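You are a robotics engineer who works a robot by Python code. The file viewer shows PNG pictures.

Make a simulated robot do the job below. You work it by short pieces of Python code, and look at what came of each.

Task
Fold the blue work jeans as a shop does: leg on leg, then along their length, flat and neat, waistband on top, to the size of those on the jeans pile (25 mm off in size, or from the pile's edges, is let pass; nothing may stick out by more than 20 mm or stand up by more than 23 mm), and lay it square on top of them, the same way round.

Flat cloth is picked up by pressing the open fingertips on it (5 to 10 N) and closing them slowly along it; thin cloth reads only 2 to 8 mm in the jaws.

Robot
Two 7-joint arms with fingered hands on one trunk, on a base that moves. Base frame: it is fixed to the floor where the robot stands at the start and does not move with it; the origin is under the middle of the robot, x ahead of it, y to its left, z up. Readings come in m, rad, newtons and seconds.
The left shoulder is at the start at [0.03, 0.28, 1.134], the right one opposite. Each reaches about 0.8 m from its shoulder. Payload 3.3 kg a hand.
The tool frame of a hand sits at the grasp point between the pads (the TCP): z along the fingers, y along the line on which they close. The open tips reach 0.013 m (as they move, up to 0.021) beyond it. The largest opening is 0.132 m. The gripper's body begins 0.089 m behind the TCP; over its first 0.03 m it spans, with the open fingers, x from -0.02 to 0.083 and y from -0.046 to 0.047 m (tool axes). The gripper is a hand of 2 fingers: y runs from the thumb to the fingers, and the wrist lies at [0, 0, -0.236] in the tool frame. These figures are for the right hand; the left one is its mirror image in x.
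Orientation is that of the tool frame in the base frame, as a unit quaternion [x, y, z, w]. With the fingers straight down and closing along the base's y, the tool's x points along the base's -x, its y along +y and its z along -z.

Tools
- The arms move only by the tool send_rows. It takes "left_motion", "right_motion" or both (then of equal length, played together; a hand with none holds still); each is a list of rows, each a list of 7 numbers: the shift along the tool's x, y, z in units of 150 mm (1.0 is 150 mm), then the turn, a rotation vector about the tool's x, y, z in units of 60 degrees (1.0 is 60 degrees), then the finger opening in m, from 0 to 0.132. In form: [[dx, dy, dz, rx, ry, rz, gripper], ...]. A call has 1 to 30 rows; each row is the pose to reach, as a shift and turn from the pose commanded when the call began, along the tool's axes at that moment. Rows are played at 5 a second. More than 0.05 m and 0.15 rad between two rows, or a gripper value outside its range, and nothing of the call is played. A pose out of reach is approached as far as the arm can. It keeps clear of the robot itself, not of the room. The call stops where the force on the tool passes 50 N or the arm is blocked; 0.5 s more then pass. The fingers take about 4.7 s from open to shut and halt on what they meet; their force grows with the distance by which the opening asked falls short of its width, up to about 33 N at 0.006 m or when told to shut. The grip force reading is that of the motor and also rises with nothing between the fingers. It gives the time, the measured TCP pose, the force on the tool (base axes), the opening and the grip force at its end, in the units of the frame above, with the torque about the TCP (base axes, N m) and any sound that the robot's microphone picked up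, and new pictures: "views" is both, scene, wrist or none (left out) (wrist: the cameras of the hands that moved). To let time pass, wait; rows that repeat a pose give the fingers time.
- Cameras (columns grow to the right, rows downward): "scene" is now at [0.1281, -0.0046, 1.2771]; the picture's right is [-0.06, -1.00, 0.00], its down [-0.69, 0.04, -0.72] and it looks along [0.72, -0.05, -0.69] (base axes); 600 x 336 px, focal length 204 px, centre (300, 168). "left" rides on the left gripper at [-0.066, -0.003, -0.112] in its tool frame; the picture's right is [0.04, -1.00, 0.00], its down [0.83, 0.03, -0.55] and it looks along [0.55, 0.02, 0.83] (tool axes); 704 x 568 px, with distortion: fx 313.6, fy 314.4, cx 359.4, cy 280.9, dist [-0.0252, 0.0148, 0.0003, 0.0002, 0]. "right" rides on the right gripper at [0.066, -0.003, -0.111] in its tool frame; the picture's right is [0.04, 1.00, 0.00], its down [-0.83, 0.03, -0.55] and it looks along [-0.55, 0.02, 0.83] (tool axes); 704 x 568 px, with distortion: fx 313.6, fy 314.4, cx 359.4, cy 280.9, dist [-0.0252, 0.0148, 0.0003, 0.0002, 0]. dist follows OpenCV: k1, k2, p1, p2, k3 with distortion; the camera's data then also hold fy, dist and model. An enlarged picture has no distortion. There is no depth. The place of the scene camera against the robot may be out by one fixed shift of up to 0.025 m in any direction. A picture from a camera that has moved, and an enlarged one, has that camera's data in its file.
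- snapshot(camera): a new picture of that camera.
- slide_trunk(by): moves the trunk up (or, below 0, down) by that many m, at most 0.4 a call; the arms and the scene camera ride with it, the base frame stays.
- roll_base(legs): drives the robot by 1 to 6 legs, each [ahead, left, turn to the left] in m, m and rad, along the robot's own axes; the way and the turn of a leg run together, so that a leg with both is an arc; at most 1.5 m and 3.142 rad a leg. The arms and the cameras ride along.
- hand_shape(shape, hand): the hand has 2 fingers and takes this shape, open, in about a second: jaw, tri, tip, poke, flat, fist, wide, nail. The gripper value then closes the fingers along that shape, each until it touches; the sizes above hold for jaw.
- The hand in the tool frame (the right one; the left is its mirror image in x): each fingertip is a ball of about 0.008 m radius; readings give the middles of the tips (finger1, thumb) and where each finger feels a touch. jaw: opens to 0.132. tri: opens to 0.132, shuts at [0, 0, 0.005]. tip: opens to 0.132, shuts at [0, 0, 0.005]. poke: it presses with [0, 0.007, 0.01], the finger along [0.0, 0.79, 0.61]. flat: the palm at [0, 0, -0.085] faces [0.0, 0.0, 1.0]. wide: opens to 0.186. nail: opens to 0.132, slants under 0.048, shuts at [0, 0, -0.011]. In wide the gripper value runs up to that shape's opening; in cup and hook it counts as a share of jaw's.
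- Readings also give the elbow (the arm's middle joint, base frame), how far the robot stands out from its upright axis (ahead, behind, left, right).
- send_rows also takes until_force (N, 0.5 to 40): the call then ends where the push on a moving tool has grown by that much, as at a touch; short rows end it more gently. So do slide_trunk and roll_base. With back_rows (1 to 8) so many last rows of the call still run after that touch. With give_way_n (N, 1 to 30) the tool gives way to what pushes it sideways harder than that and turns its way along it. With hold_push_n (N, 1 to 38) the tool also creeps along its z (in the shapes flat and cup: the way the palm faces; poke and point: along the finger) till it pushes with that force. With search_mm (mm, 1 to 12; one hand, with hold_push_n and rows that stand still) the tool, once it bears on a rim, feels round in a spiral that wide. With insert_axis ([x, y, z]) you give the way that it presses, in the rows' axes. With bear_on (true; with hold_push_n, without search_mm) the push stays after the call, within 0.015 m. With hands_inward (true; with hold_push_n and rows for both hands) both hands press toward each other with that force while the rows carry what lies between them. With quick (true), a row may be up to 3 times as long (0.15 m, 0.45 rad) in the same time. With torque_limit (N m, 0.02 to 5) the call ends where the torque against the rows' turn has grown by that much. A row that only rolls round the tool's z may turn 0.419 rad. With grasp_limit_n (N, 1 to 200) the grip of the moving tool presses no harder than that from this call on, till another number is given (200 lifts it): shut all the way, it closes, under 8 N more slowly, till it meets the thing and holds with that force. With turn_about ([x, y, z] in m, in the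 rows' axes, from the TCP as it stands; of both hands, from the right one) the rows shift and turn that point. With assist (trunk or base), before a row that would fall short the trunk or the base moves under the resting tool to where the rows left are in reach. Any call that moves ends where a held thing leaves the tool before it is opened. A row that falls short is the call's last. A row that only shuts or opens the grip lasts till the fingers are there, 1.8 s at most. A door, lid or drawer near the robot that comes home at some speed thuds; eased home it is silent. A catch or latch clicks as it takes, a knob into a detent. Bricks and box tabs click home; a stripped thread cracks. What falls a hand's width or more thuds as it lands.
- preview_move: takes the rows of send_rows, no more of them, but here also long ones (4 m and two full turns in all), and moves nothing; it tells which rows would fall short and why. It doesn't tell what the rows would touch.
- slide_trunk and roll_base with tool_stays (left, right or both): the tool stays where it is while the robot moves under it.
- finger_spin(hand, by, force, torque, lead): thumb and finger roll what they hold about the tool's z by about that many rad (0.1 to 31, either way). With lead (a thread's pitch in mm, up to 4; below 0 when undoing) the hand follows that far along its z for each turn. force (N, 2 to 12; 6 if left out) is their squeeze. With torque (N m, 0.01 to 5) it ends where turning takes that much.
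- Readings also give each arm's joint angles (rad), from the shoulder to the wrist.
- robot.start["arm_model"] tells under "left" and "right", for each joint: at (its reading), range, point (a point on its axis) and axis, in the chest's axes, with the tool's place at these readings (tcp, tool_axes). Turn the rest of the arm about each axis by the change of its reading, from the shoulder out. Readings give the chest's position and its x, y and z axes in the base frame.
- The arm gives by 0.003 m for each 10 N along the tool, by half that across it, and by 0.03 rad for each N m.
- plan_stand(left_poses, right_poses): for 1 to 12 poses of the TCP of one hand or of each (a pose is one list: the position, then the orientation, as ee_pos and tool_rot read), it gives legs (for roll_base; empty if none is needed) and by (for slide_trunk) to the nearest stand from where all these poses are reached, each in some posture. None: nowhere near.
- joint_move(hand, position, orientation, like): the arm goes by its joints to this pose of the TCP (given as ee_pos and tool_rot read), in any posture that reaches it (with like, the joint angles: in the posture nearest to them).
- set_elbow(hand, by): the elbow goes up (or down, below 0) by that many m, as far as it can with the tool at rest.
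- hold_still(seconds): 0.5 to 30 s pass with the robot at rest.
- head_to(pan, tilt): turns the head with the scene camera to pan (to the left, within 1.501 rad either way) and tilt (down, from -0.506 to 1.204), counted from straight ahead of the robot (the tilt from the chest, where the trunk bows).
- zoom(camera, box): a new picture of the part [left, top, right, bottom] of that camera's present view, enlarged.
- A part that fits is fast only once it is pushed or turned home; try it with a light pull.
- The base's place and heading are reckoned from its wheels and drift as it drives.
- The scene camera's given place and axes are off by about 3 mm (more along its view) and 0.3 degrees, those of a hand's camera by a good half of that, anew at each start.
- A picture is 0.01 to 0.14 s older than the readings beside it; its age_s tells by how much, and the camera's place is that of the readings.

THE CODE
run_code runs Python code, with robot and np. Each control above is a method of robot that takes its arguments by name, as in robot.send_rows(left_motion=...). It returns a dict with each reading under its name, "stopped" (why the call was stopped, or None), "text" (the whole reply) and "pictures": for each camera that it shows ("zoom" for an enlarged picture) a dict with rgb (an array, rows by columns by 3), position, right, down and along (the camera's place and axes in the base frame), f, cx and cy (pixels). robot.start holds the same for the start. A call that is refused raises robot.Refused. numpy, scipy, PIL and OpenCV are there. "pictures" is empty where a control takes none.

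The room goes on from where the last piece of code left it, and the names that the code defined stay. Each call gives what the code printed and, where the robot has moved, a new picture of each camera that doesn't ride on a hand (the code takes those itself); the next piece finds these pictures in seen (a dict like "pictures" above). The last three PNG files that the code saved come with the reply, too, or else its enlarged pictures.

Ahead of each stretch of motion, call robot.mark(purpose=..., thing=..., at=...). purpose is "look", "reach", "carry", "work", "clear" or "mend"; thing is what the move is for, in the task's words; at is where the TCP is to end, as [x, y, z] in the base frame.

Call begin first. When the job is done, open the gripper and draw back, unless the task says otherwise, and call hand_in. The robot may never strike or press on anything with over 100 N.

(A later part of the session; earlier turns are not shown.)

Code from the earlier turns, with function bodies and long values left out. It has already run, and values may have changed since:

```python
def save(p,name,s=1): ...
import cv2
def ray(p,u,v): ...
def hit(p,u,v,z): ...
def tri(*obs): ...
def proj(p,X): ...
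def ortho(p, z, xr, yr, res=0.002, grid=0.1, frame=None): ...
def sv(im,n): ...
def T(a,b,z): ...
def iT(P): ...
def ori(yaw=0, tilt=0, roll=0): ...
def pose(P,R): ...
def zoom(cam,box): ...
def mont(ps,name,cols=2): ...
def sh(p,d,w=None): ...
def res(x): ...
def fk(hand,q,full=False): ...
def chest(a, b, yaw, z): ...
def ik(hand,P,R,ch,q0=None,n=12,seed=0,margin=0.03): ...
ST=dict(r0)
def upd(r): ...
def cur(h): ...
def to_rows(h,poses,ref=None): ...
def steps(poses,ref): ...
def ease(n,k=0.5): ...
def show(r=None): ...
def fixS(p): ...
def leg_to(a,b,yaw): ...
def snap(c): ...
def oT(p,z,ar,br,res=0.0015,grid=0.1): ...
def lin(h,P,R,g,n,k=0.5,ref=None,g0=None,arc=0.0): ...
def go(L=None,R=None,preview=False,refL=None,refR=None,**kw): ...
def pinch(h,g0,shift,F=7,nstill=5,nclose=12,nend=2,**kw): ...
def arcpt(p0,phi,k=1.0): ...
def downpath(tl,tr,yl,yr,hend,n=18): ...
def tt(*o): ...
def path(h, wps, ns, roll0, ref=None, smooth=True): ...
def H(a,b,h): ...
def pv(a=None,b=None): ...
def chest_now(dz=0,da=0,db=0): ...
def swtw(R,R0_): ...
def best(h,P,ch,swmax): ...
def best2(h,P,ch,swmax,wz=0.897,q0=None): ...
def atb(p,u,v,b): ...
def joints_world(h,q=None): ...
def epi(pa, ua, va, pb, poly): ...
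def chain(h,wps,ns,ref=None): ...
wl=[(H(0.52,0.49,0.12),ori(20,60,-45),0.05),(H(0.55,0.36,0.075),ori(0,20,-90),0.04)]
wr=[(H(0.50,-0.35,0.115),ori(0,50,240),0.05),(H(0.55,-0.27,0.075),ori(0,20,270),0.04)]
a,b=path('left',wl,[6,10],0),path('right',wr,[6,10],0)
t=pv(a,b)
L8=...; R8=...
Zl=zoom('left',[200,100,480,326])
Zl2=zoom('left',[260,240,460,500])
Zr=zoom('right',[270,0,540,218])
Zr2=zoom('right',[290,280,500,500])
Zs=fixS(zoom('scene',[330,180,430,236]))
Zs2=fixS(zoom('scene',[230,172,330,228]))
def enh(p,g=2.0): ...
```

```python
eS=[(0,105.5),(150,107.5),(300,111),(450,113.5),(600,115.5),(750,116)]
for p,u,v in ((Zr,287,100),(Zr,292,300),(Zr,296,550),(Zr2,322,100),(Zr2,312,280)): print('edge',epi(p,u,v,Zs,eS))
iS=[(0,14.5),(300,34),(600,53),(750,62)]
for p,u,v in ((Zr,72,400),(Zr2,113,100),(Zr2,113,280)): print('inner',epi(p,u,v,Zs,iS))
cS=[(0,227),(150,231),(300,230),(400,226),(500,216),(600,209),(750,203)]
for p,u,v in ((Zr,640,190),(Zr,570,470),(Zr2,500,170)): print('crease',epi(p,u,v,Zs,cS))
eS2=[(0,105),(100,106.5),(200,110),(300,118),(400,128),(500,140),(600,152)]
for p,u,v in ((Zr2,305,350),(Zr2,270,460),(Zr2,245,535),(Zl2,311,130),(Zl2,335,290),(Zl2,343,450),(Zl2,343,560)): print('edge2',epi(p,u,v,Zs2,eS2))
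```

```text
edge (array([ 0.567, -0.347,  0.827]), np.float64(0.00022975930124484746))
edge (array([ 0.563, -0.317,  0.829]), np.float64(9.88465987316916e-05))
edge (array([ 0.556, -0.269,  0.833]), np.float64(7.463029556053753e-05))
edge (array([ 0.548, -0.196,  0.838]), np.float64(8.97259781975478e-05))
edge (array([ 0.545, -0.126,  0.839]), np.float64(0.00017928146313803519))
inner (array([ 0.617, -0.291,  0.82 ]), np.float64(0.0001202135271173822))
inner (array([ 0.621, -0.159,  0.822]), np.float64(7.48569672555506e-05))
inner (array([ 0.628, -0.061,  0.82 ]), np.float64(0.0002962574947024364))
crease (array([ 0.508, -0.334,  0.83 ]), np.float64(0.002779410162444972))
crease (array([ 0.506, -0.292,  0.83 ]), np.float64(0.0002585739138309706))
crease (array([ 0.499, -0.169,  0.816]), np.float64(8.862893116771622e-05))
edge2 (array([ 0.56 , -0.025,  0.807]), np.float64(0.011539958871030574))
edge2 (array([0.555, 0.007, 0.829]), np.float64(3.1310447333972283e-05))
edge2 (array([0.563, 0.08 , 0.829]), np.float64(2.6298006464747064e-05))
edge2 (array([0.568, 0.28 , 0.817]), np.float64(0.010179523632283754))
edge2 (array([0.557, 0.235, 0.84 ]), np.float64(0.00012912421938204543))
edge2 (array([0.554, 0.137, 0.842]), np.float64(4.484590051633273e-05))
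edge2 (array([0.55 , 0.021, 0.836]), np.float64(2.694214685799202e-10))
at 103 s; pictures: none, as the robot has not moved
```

```python
print('bottom edge',[iT(hit(L8,u,v,0.804)).round(3) for u,v in ((79,291),(88,265),(125,360),(30,150))],[iT(hit(R8,u,v,0.804)).round(3) for u,v in ((585,320),(680,120))])
def Z(a,b,z): return T(a,b,z)
OLg=ori(0,20,-90)
for tr in (0,3,6):
    ORg=ori(0,tr,270)
    wr=[(Z(0.542,-0.335,0.86),ORg,0.075),(Z(0.542,-0.335,0.8235),ORg,0.075)]
    print(tr,pv(None,path('right',wr,[8,4],0))[:300])
```

```text
bottom edge [array([0.41 , 0.331, 0.804]), array([0.421, 0.346, 0.804]), array([0.41 , 0.275, 0.804]), array([0.426, 0.404, 0.804])] [array([ 0.426, -0.21 ,  0.804]), array([ 0.434, -0.322,  0.804])]
0 right hand would fall short: row 7, 8, 9, 10, 11, 12 (row 7: joint 3 at its end (1 is at the shoulder); short by 0.008 m and 0.07 rad; another posture of the arm reaches the last pose; with assist the robot looks for a place from which the rows are in reach)

3 right hand would fall short: row 8, 9, 10, 11, 12 (row 8: joint 3 at its end (1 is at the shoulder); short by 0.009 m and 0.035 rad; another posture of the arm reaches the last pose; with assist the robot looks for a place from which the rows are in reach)

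6 every row is in reach
at 103 s; pictures: scene
```

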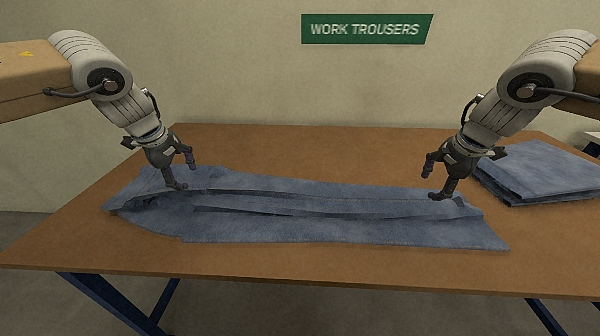

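```python
r=upd(robot.roll_base(legs=[[0.05,0,0]]));show()
OLg=ori(0,18,-90);ORg=ori(0,0,270)
a=lin('left',Z(0.56,0.31,0.862),OLg,0.04,8);b=lin('right',Z(0.543,-0.335,0.855),ORg,0.075,8);t=pv(a,b);print(t)
if 'every row' in t:
    r=go(a,b,views='wrist');L9=r['pictures']['left'];R9=r['pictures']['right'];S6=snap('scene')
    Zs=fixS(zoom('scene',[390,170,530,250]));Zs2=fixS(zoom('scene',[120,150,260,230]))
    mont([L9,R9,Zs2,Zs],'m1.png')
    mont([oT(L9,0.838,(0.44,0.68),(0.15,0.45),0.0005,0.02),oT(R9,0.828,(0.44,0.68),(-0.45,-0.15),0.0005,0.02)],'o1.png')
```

```text
left T [0.6012 0.36   0.8899] F [-0.2  0.   0.2] gap 0.0393 gf 0.0 q [2.087, 0.538, -1.976, 1.187, -1.257, 0.201, -0.913] elb [0.3   0.433 1.168]
right T [ 0.6005 -0.2687  0.8918] F [-0.3  0.5  0.3] gap 0.04 gf 0.0 q [2.087, 0.482, -1.943, 1.236, -1.278, 0.178, -0.799] elb [ 0.312 -0.365  1.171]
t 104.7 base T [0.0205 0.0254] yaw 0.39 chest [0.0401, 0.0325, 1.0661] stopped None
every row is in reach

left T [0.5593 0.3099 0.8624] F [ 0.3 -0.5  0. ] gap 0.0393 gf 0.0 q [2.084, 0.543, -1.963, 1.484, -1.246, 0.127, -0.635] elb [0.3   0.434 1.167]
right T [ 0.5428 -0.3349  0.8552] F [-0.2  0.1  0.1] gap 0.0745 gf 0.0 q [2.079, 0.374, -2.304, 0.916, -1.368, 0.649, -1.098] elb [ 0.323 -0.341  1.165]
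t 107.5 base T [0.0204 0.0254] yaw 0.39 chest [0.0396, 0.0321, 1.0662] stopped None
at 107 s; pictures: scene, m1.png, o1.png
```

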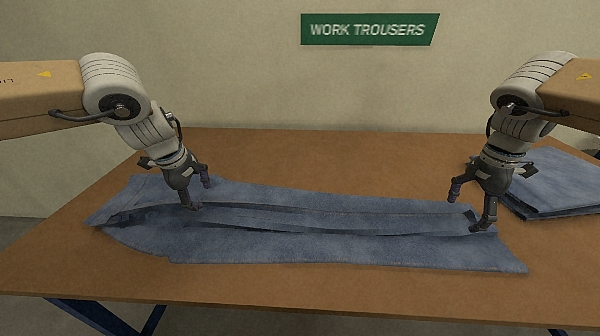

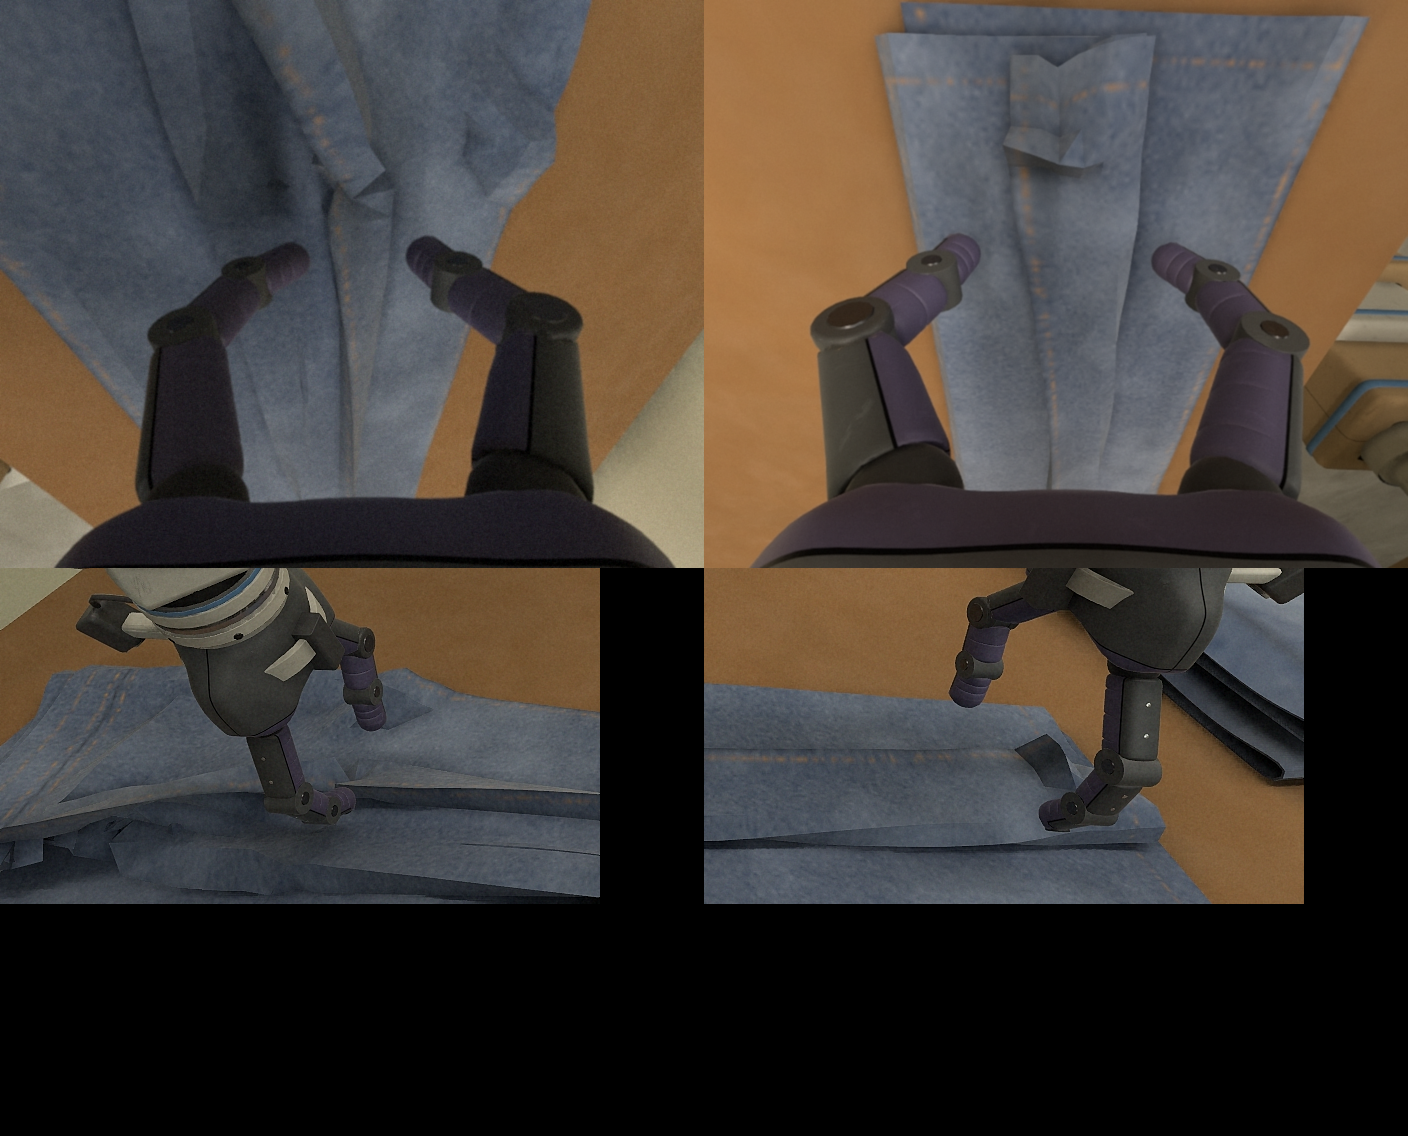

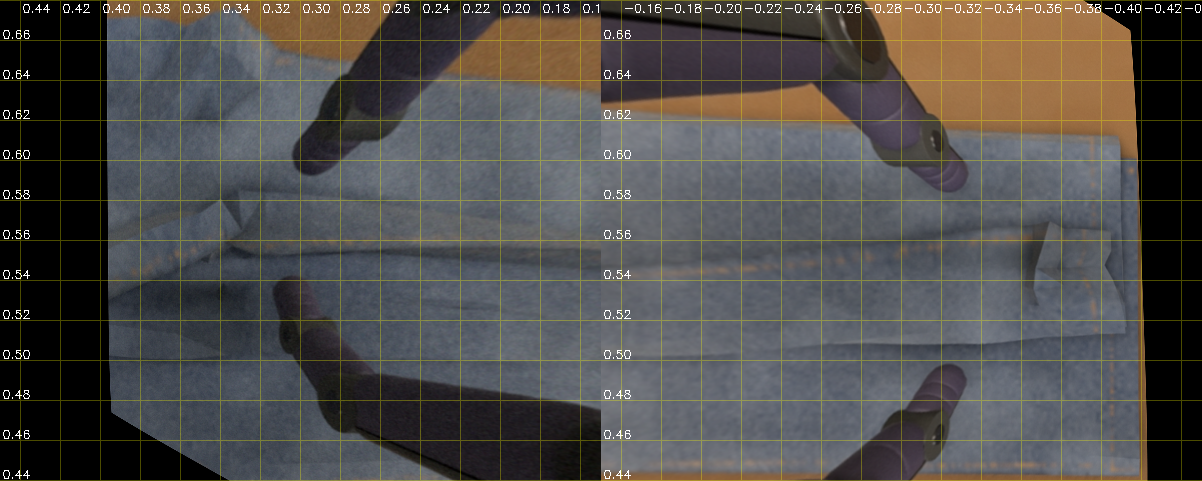

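```python
a=path('left',[(Z(0.561,0.31,0.841),OLg,0.04),(Z(0.563,0.31,0.840),OLg,0.04)],[5,5],0)
b=path('right',[(Z(0.540,-0.335,0.8225),ORg,0.075),(Z(0.508,-0.335,0.8235),ORg,0.075)],[5,5],0)
r=go(a,b,views='wrist',until_force=6);A1=r['pictures']['left'];A2=r['pictures']['right']
Zs=fixS(zoom('scene',[410,175,520,237]));Zs2=fixS(zoom('scene',[140,170,250,232]));mont([A1,A2,Zs2,Zs],'m1.png')
```

```text
left T [0.5628 0.3094 0.8398] F [ 0.4 -0.2  0. ] gap 0.0393 gf 0.1 q [2.032, 0.541, -1.972, 1.473, -1.208, 0.089, -0.639] elb [0.305 0.433 1.154]
right T [ 0.507  -0.335   0.8236] F [-0.2  0.2 -0.1] gap 0.0745 gf 0.1 q [2.07, 0.574, -2.159, 1.272, -1.335, 0.436, -0.925] elb [ 0.303 -0.393  1.156]
t 110.7 base T [0.0204 0.0254] yaw 0.39 chest [0.0395, 0.032, 1.0662] stopped None
at 111 s; pictures: scene, m1.png
```

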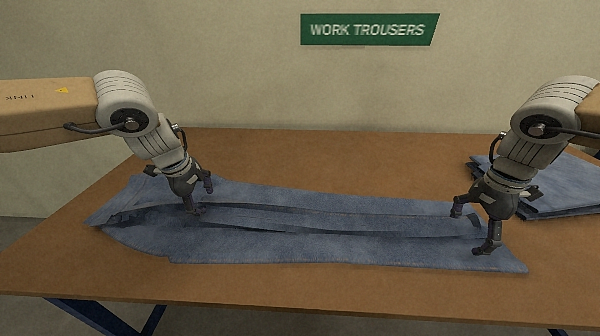

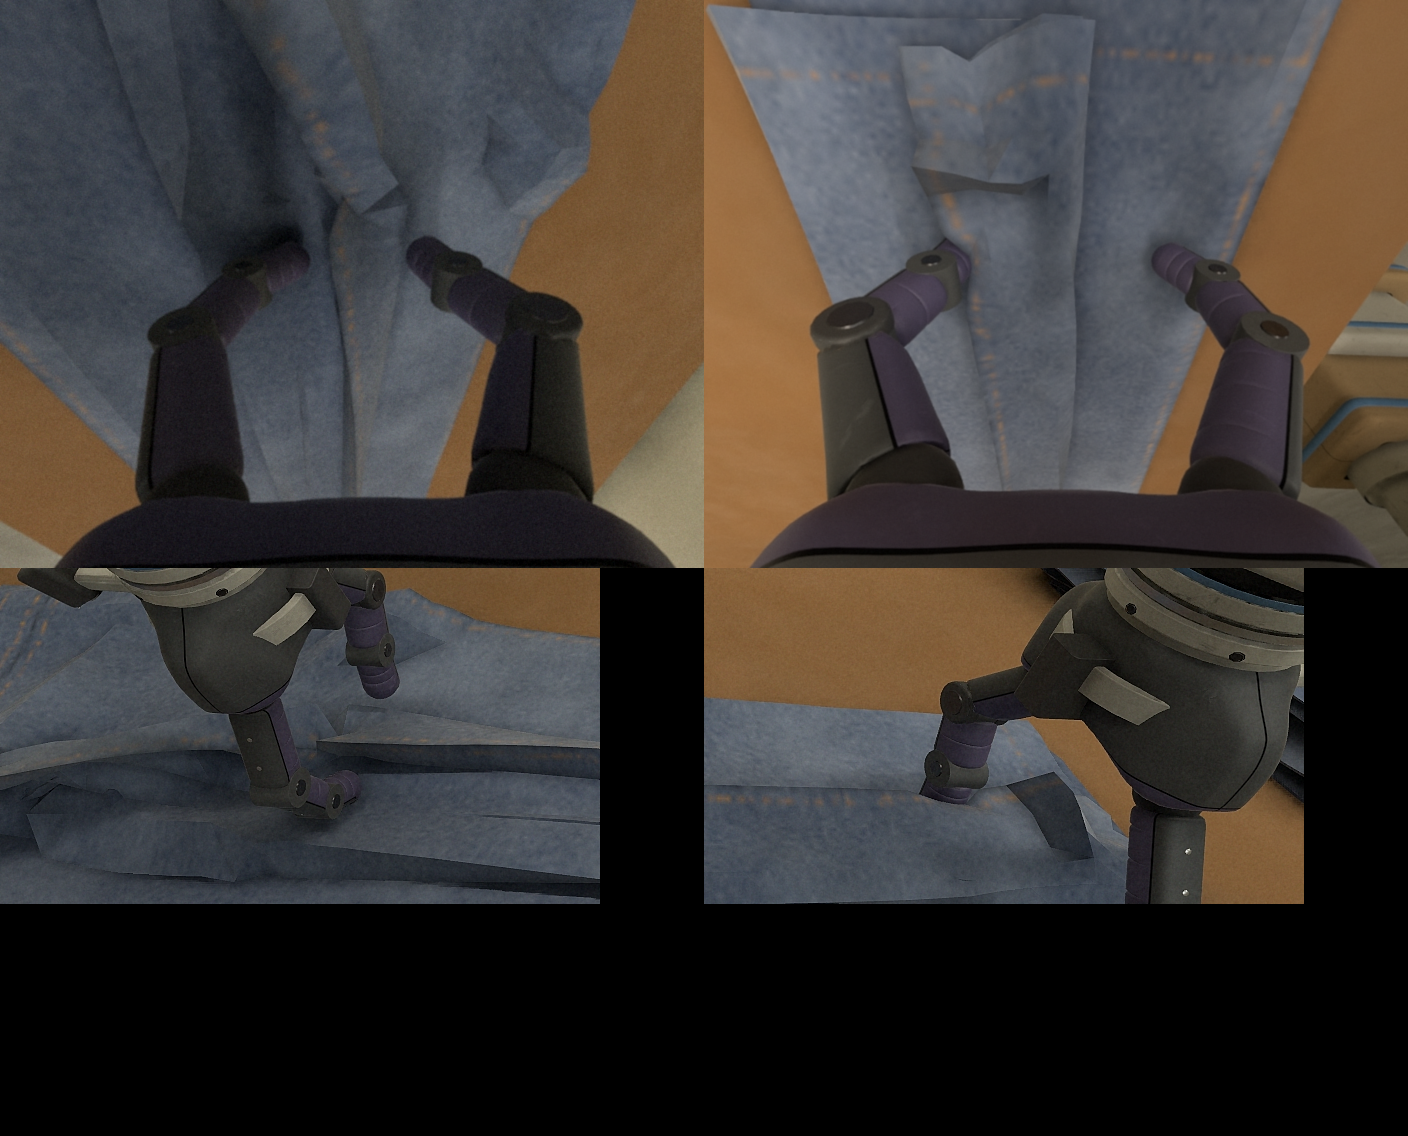

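```python
Q1=zoom('right',[190,150,390,311]);Q2=fixS(zoom('scene',[430,195,500,234]));Q3=zoom('left',[250,170,450,331])
mont([Q1,Q3,enh(Q2,1.5)],'m1.png')
sv(oT(snap('right'),0.826,(0.47,0.63),(-0.43,-0.23),0.0003,0.02),'o1.png')
```

```text
at 111 s; pictures: m1.png, o1.png
```

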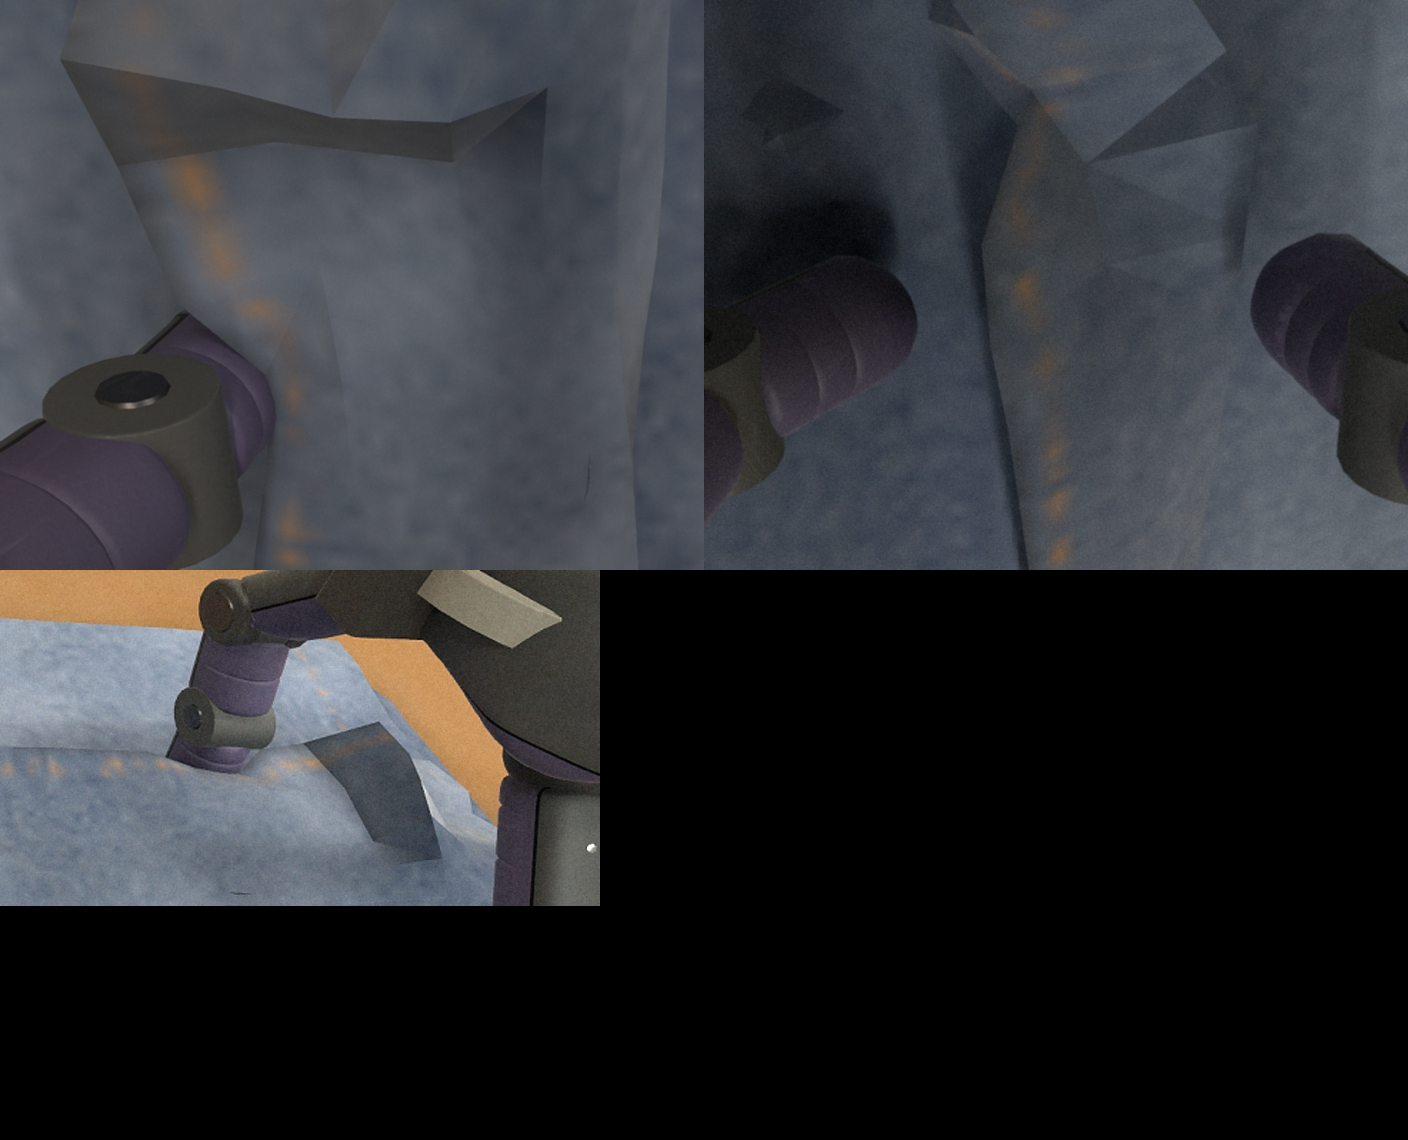

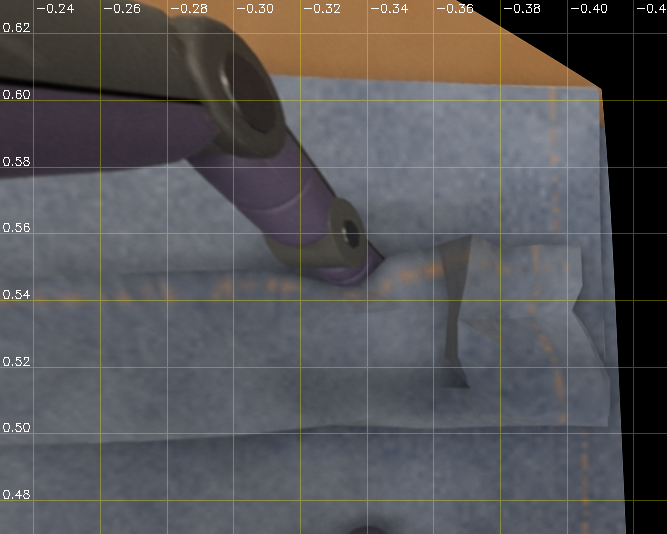

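```python
n=15;b=[];a=[]
for i in range(1,n+1):
    s=i/n;g=0.0745*(1-s)
    far=np.interp(s,[0,0.25,0.55,1],[0.5525,0.544,0.536,0.529]);z=np.interp(s,[0,0.25,0.55,1],[0.819,0.828,0.838,0.841])
    b.append((Z(far-g/2-0.008,-0.335,z+0.0045),ORg,g))
    sl_=min(1,i/9);a.append((Z(0.563+0.003*sl_,0.31,0.840-0.006*sl_),OLg,0.0393*(1-sl_)))
a+=[a[-1]]*2;b+=[b[-1]]*2
r=go(a,b,views='wrist');print(ST['left_fingertips'],ST['right_fingertips'])
Q1=zoom('right',[240,140,480,334]);Q3=zoom('left',[240,140,480,334]);Zs=fixS(zoom('scene',[410,175,520,237]));Zs2=fixS(zoom('scene',[140,170,250,232]));mont([Q3,Q1,Zs2,Zs],'m1.png')
```

```text
left T [0.5665 0.3103 0.8341] F [ 0.  -0.6  0.2] gap 0.0124 gf 33.3 q [2.019, 0.534, -1.977, 1.452, -1.196, 0.087, -0.653] elb [0.307 0.432 1.15 ]
right T [ 0.5216 -0.3353  0.8453] F [-0.5  0.6 -0.1] gap 0.0136 gf 33.4 q [2.114, 0.489, -2.244, 1.141, -1.339, 0.553, -0.983] elb [ 0.309 -0.372  1.169]
t 114.8 base T [0.0204 0.0254] yaw 0.39 chest [0.0396, 0.0321, 1.0655] stopped None
[[0.0003, 0.007, 0.0019], [0.0, -0.0091, 0.0018]] [[0.0002, 0.0063, 0.0015], [-0.0007, -0.0101, 0.0012]]
at 115 s; pictures: scene, m1.png
```

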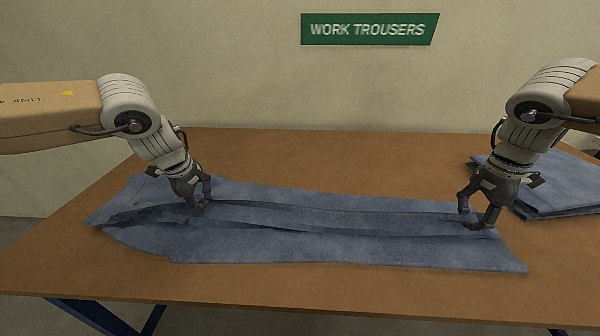

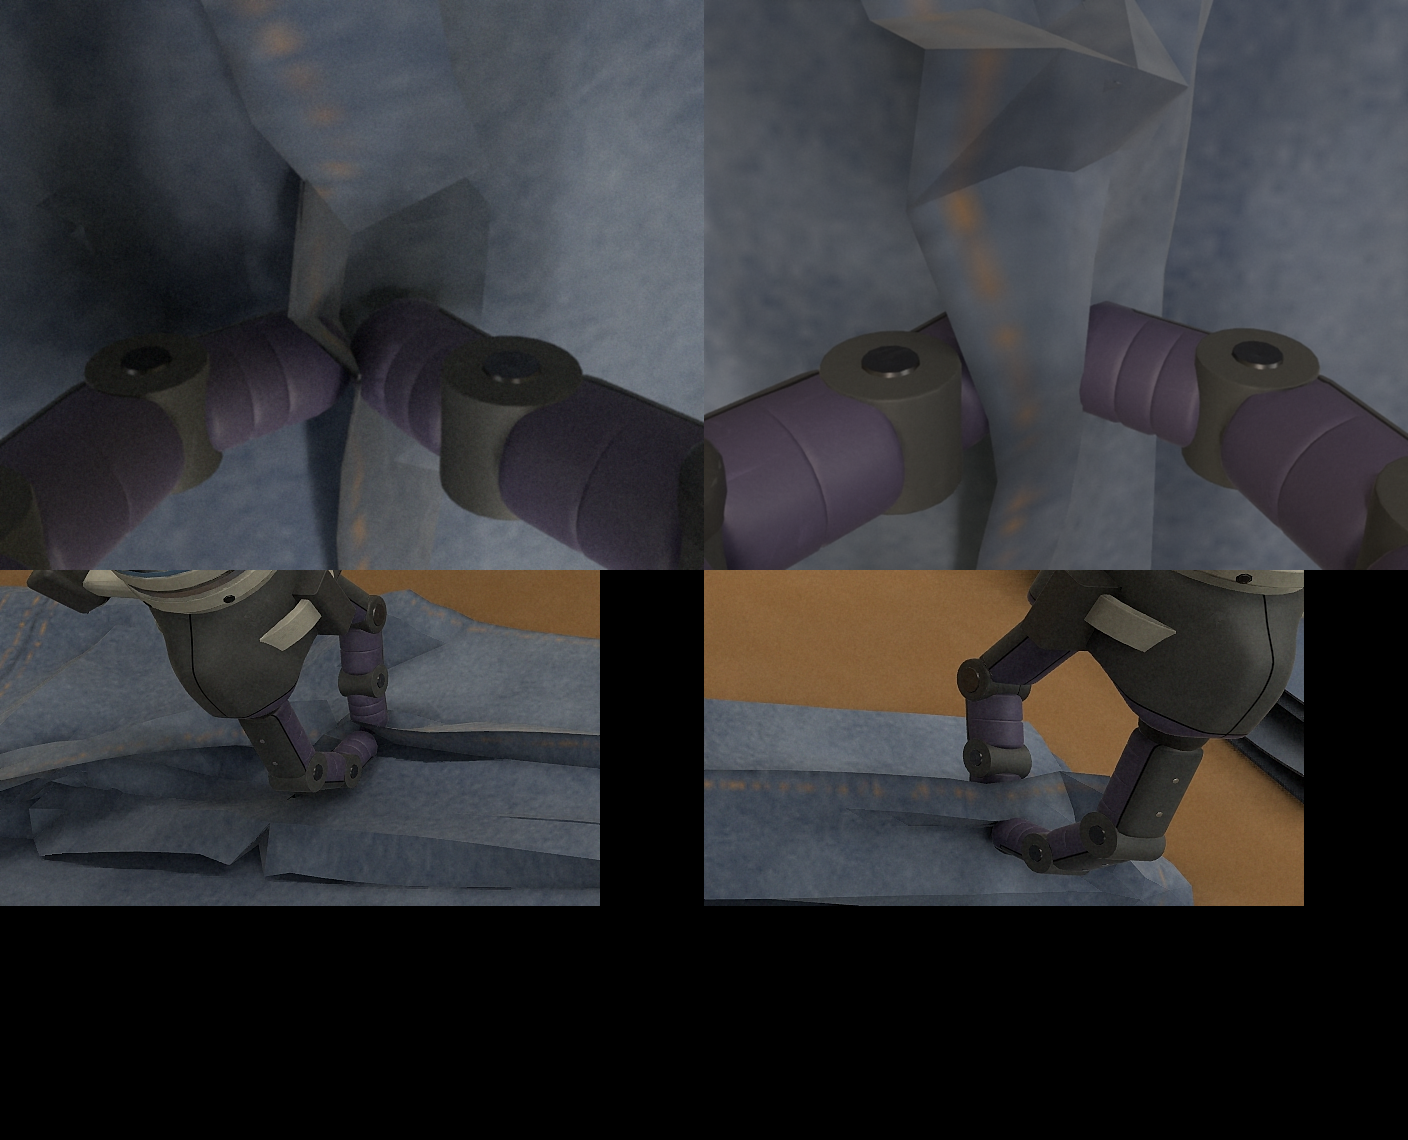

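```python
a=path('left',[(Z(0.535,0.312,0.905),ori(0,30,-90),0),(Z(0.545,0.313,0.955),ori(0,42,-90),0)],[6,5],0)
b=path('right',[(Z(0.525,-0.338,0.885),ori(0,22,270),0),(Z(0.548,-0.342,0.925),ori(0,42,270),0)],[6,5],0)
t=pv(a,b);print(t)
if 'every row' in t:
    r=go(a,b,views='wrist');S6=snap('scene');save(S6,'s.png',2);mont([r['pictures']['left'],r['pictures']['right']],'m1.png')
```

```text
every row is in reach

left T [0.5456 0.3133 0.9551] F [ 0.4 -2.4 -1. ] gap 0.0124 gf 33.2 q [2.26, 0.78, -1.857, 2.009, -1.262, -0.225, -0.367] elb [0.246 0.491 1.19 ]
right T [ 0.5474 -0.3422  0.9252] F [-0.5  3.7  0.2] gap 0.0133 gf 32.6 q [2.302, 1.033, -2.033, 2.016, -1.1, -0.267, -0.635] elb [ 0.206 -0.492  1.16 ]
t 117.4 base T [0.0204 0.0254] yaw 0.39 chest [0.0384, 0.0315, 1.0669] stopped None
at 118 s; pictures: scene, s.png, m1.png
```

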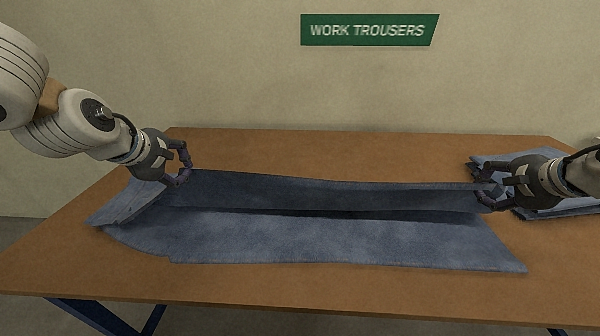

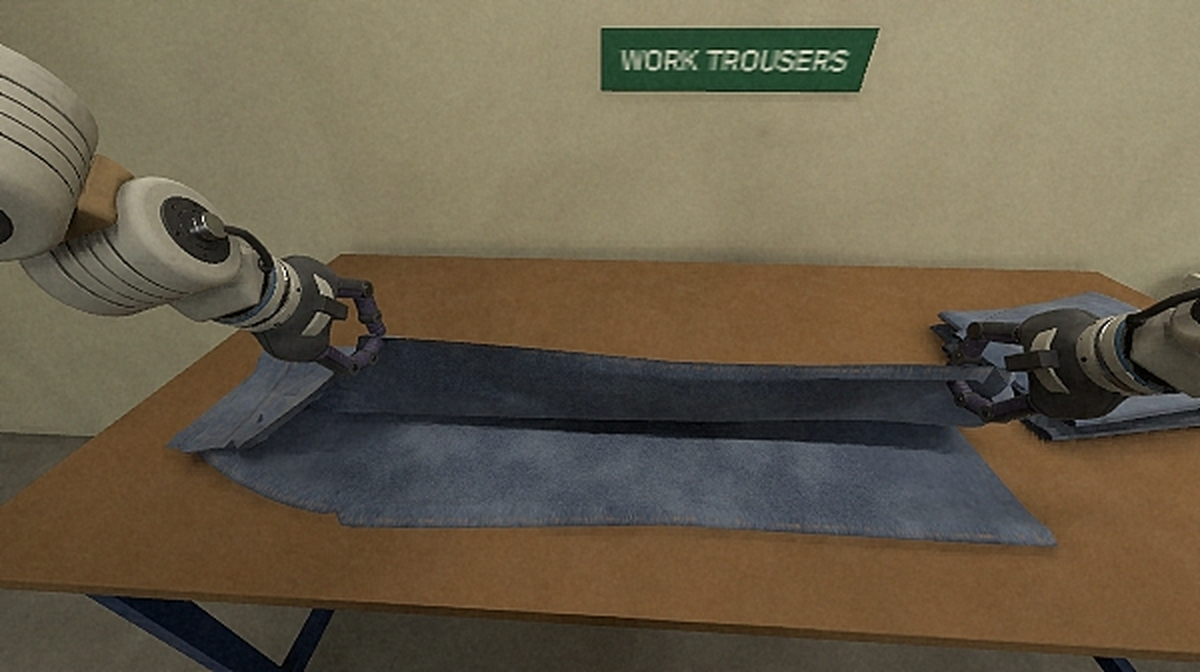

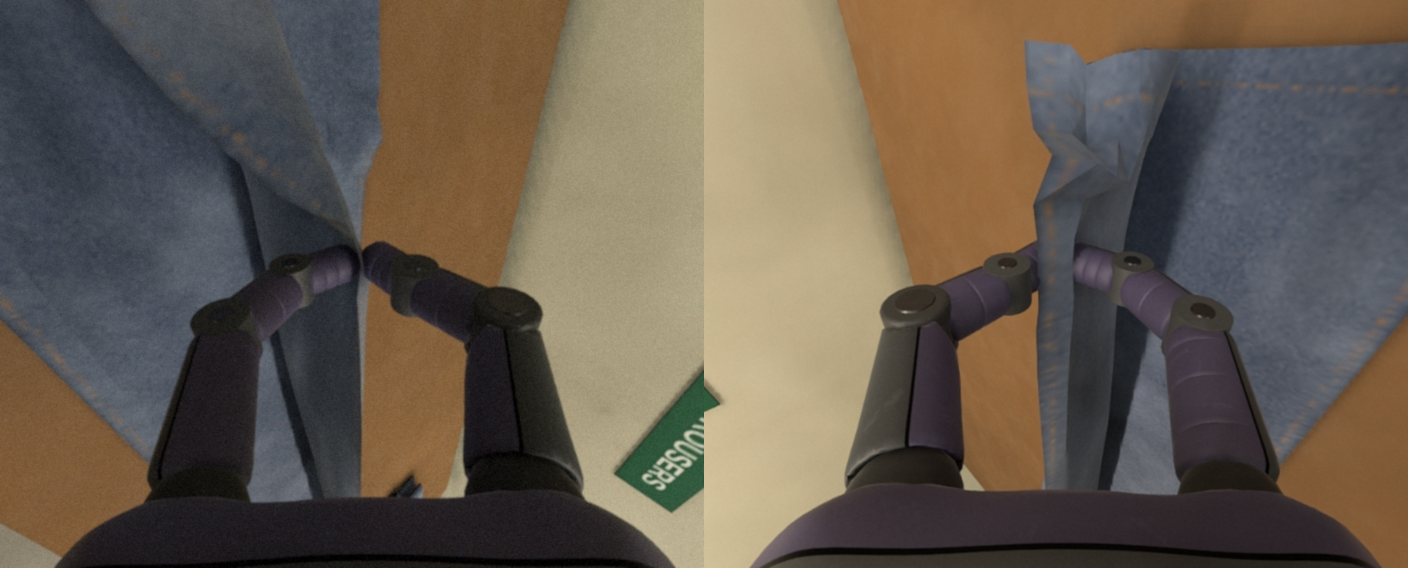

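```python
for tl,tr in ((58,58),(52,55),(48,50),(44,45)):
    a=path('left',[(Z(0.475,0.314,0.905),ori(0,tl-4,-90),0),(Z(0.423,0.314,0.842),ori(0,tl,-90),0)],[6,6],0)
    b=path('right',[(Z(0.50,-0.344,0.885),ori(0,tr-4,270),0),(Z(0.462,-0.345,0.842),ori(0,tr,270),0)],[6,6],0)
    t=pv(a,b);print(tl,t[:300])
    if 'every row' in t:
        robot.mark(purpose='work',thing='lay the top leg of the jeans on the lower leg',at=list(map(float,Z(0.423,0.314,0.842))))
        r=go(a,b,views='wrist',until_force=6);S6=snap('scene');save(S6,'s.png',2);mont([r['pictures']['left'],r['pictures']['right']],'m1.png');sv(oT(S6,0.812,(0.3,0.9),(-0.7,0.75),0.0012),'o0.png');break
```

```text
58 left hand would fall short: row 6, 7, 8, 9, 10, 11, 12 (row 6: joint 4 at its end (1 is at the shoulder); short by 0.007 m and 0.017 rad; the last pose is in reach with the trunk moved by 0.1 m; with assist the robot looks for a place from which the rows are in reach)

52 left hand would fall short: row 7, 8, 9, 10, 11, 12 (row 7: joint 4 at its end (1 is at the shoulder); short by 0.008 m and 0.0 rad; the last pose is in reach with the trunk moved by 0.1 m; with assist the robot looks for a place from which the rows are in reach)

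48 left hand would fall short: row 8, 9, 10, 11, 12 (row 8: joint 3, 4 at its end (1 is at the shoulder); short by 0.008 m and 0.0 rad; the last pose is in reach with the trunk moved by 0.1 m; with assist the robot looks for a place from which the rows are in reach)

44 left hand would fall short: row 9, 10, 11, 12 (row 9: joint 3, 4 at its end (1 is at the shoulder); short by 0.008 m and 0.0 rad; the last pose is in reach with the trunk moved by 0.05 m; with assist the robot looks for a place from which the rows are in reach)
at 118 s; pictures: scene
```

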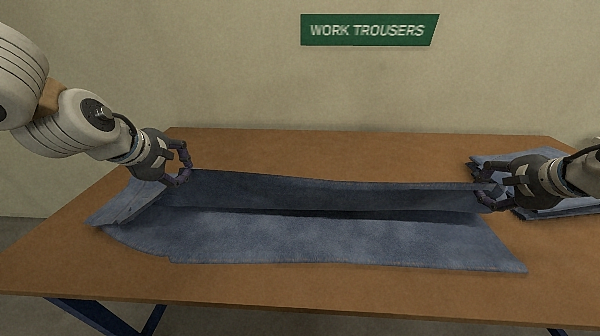

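```python
r=upd(robot.slide_trunk(by=0.10,tool_stays='both'));show()
for tl,tr in ((58,58),(52,58),(48,55),(44,50),(38,50)):
    a=path('left',[(Z(0.475,0.314,0.905),ori(0,tl-4,-90),0),(Z(0.423,0.314,0.842),ori(0,tl,-90),0)],[6,6],0)
    b=path('right',[(Z(0.50,-0.344,0.885),ori(0,tr-4,270),0),(Z(0.462,-0.345,0.842),ori(0,tr,270),0)],[6,6],0)
    t=pv(a,b);print(tl,t[:300])
    if 'every row' in t:
        robot.mark(purpose='work',thing='lay the top leg of the jeans on the lower leg',at=list(map(float,Z(0.423,0.314,0.842))))
        r=go(a,b,views='wrist',until_force=6);S6=snap('scene');save(S6,'s.png',2);mont([r['pictures']['left'],r['pictures']['right']],'m1.png');sv(oT(S6,0.812,(0.3,0.9),(-0.7,0.75),0.0012),'o0.png');break
```

```text
left T [0.5452 0.3135 0.9538] F [ 0.5 -2.1 -1. ] gap 0.0124 gf 32.1 q [1.993, 0.785, -1.99, 2.014, -1.042, -0.485, -0.426] elb [0.259 0.493 1.241]
right T [ 0.5473 -0.3418  0.9253] F [-0.5  3.2  0.4] gap 0.0133 gf 32.8 q [2.014, 1.028, -2.164, 1.981, -0.789, -0.48, -0.756] elb [ 0.217 -0.492  1.22 ]
t 119.8 base T [0.0204 0.0254] yaw 0.39 chest [0.0299, 0.0299, 1.1667] stopped None
58 left hand would fall short: row 8, 9, 10, 11, 12 (row 8: the arm can't take that pose from this posture; short by 0.013 m and 0.017 rad; another posture of the arm reaches the last pose; with assist the robot looks for a place from which the rows are in reach)

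52 left hand would fall short: row 10, 11, 12 (row 10: the arm can't take that pose from this posture; short by 0.003 m and 0.0 rad; another posture of the arm reaches the last pose; with assist the robot looks for a place from which the rows are in reach)

48 every row is in reach

left T [0.4234 0.3137 0.8423] F [ 2.  -3.2 -0.1] gap 0.0122 gf 33.1 q [1.489, 1.031, -2.101, 2.402, -0.447, -1.236, -0.881] elb [0.216 0.543 1.132]
right T [ 0.4614 -0.345   0.8423] F [0.  4.5 0.9] gap 0.0133 gf 33.0 q [1.325, 1.318, -2.164, 2.234, 0.387, -0.878, -1.723] elb [ 0.142 -0.531  1.124]
t 127.6 base T [0.0204 0.0254] yaw 0.39 chest [0.0288, 0.0297, 1.166] stopped None
at 128 s; pictures: scene, s.png, m1.png, o0.png
```

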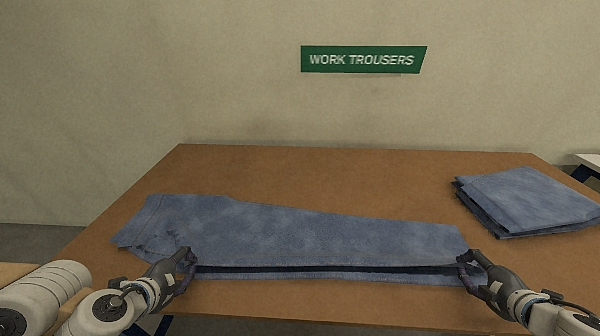

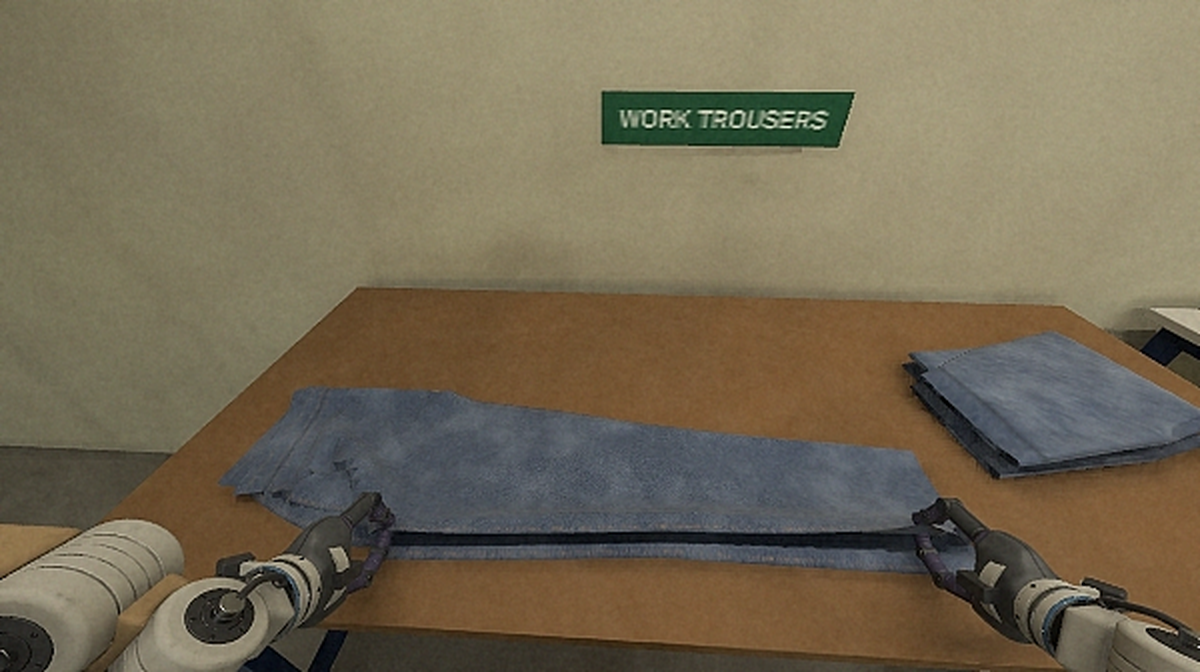

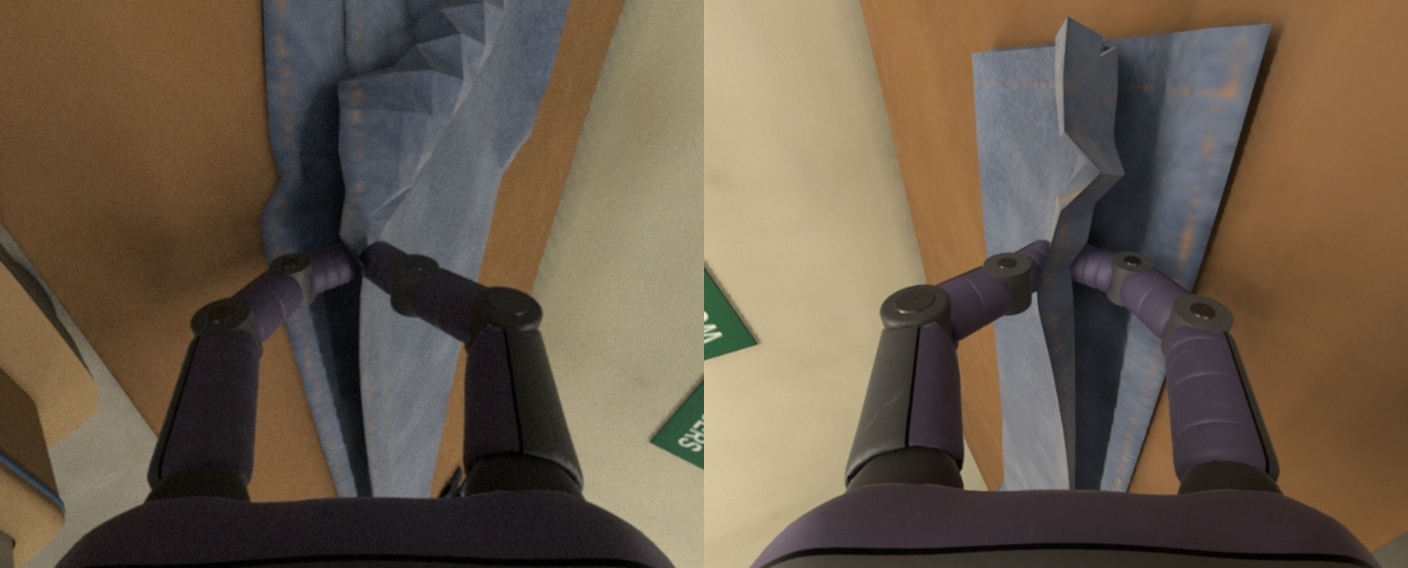

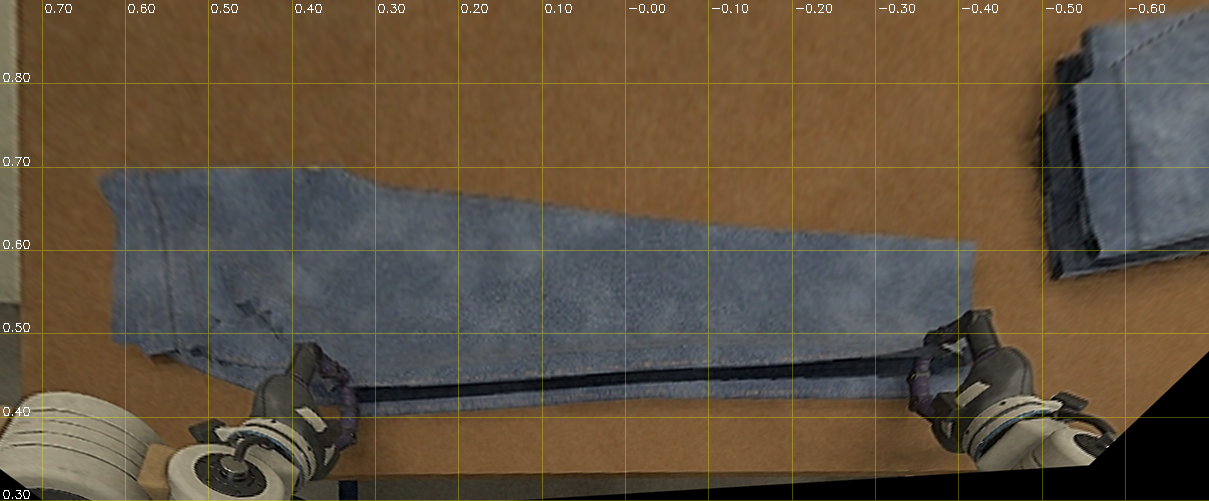

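```python
PL,RL=cur('left');PR,RR=cur('right')
a=path('left',[(Z(0.421,0.314,0.843),RL,0.022),(Z(0.395,0.32,0.847),ori(0,40,-90),0.026),(Z(0.40,0.36,0.92),ori(0,20,-90),0.04)],[4,5,7],0)
b=path('right',[(Z(0.456,-0.345,0.842),RR,0.022),(Z(0.405,-0.345,0.840),ori(0,45,270),0.024),(Z(0.41,-0.35,0.92),ori(0,20,270),0.04)],[4,5,7],0)
t=pv(a,b);print(t)
if 'every row' in t:
    robot.mark(purpose='clear',thing='jeans, leg on leg',at=list(map(float,Z(0.41,-0.35,0.92))))
    r=go(a,b,views='wrist');r2=upd(robot.head_to(pan=0.06,tilt=0.85));S6=snap('scene');save(S6,'s.png',2);mont([r['pictures']['left'],r['pictures']['right']],'m1.png');sv(oT(S6,0.812,(0.3,0.9),(-0.7,0.75),0.0012),'o0.png')
```

```text
every row is in reach

left T [0.4    0.3602 0.9206] F [0.4 0.2 0.1] gap 0.0368 gf 0.0 q [2.14, 1.007, -2.047, 2.318, -1.26, -0.143, -0.314] elb [0.205 0.538 1.246]
right T [ 0.4097 -0.3504  0.9199] F [-0.2  0.5  0.3] gap 0.0373 gf 0.1 q [2.03, 1.166, -1.895, 2.234, -1.351, -0.138, -0.518] elb [ 0.184 -0.512  1.216]
t 132.1 base T [0.0204 0.0254] yaw 0.39 chest [0.0289, 0.03, 1.1667] stopped None
at 133 s; pictures: scene, s.png, m1.png, o0.png
```

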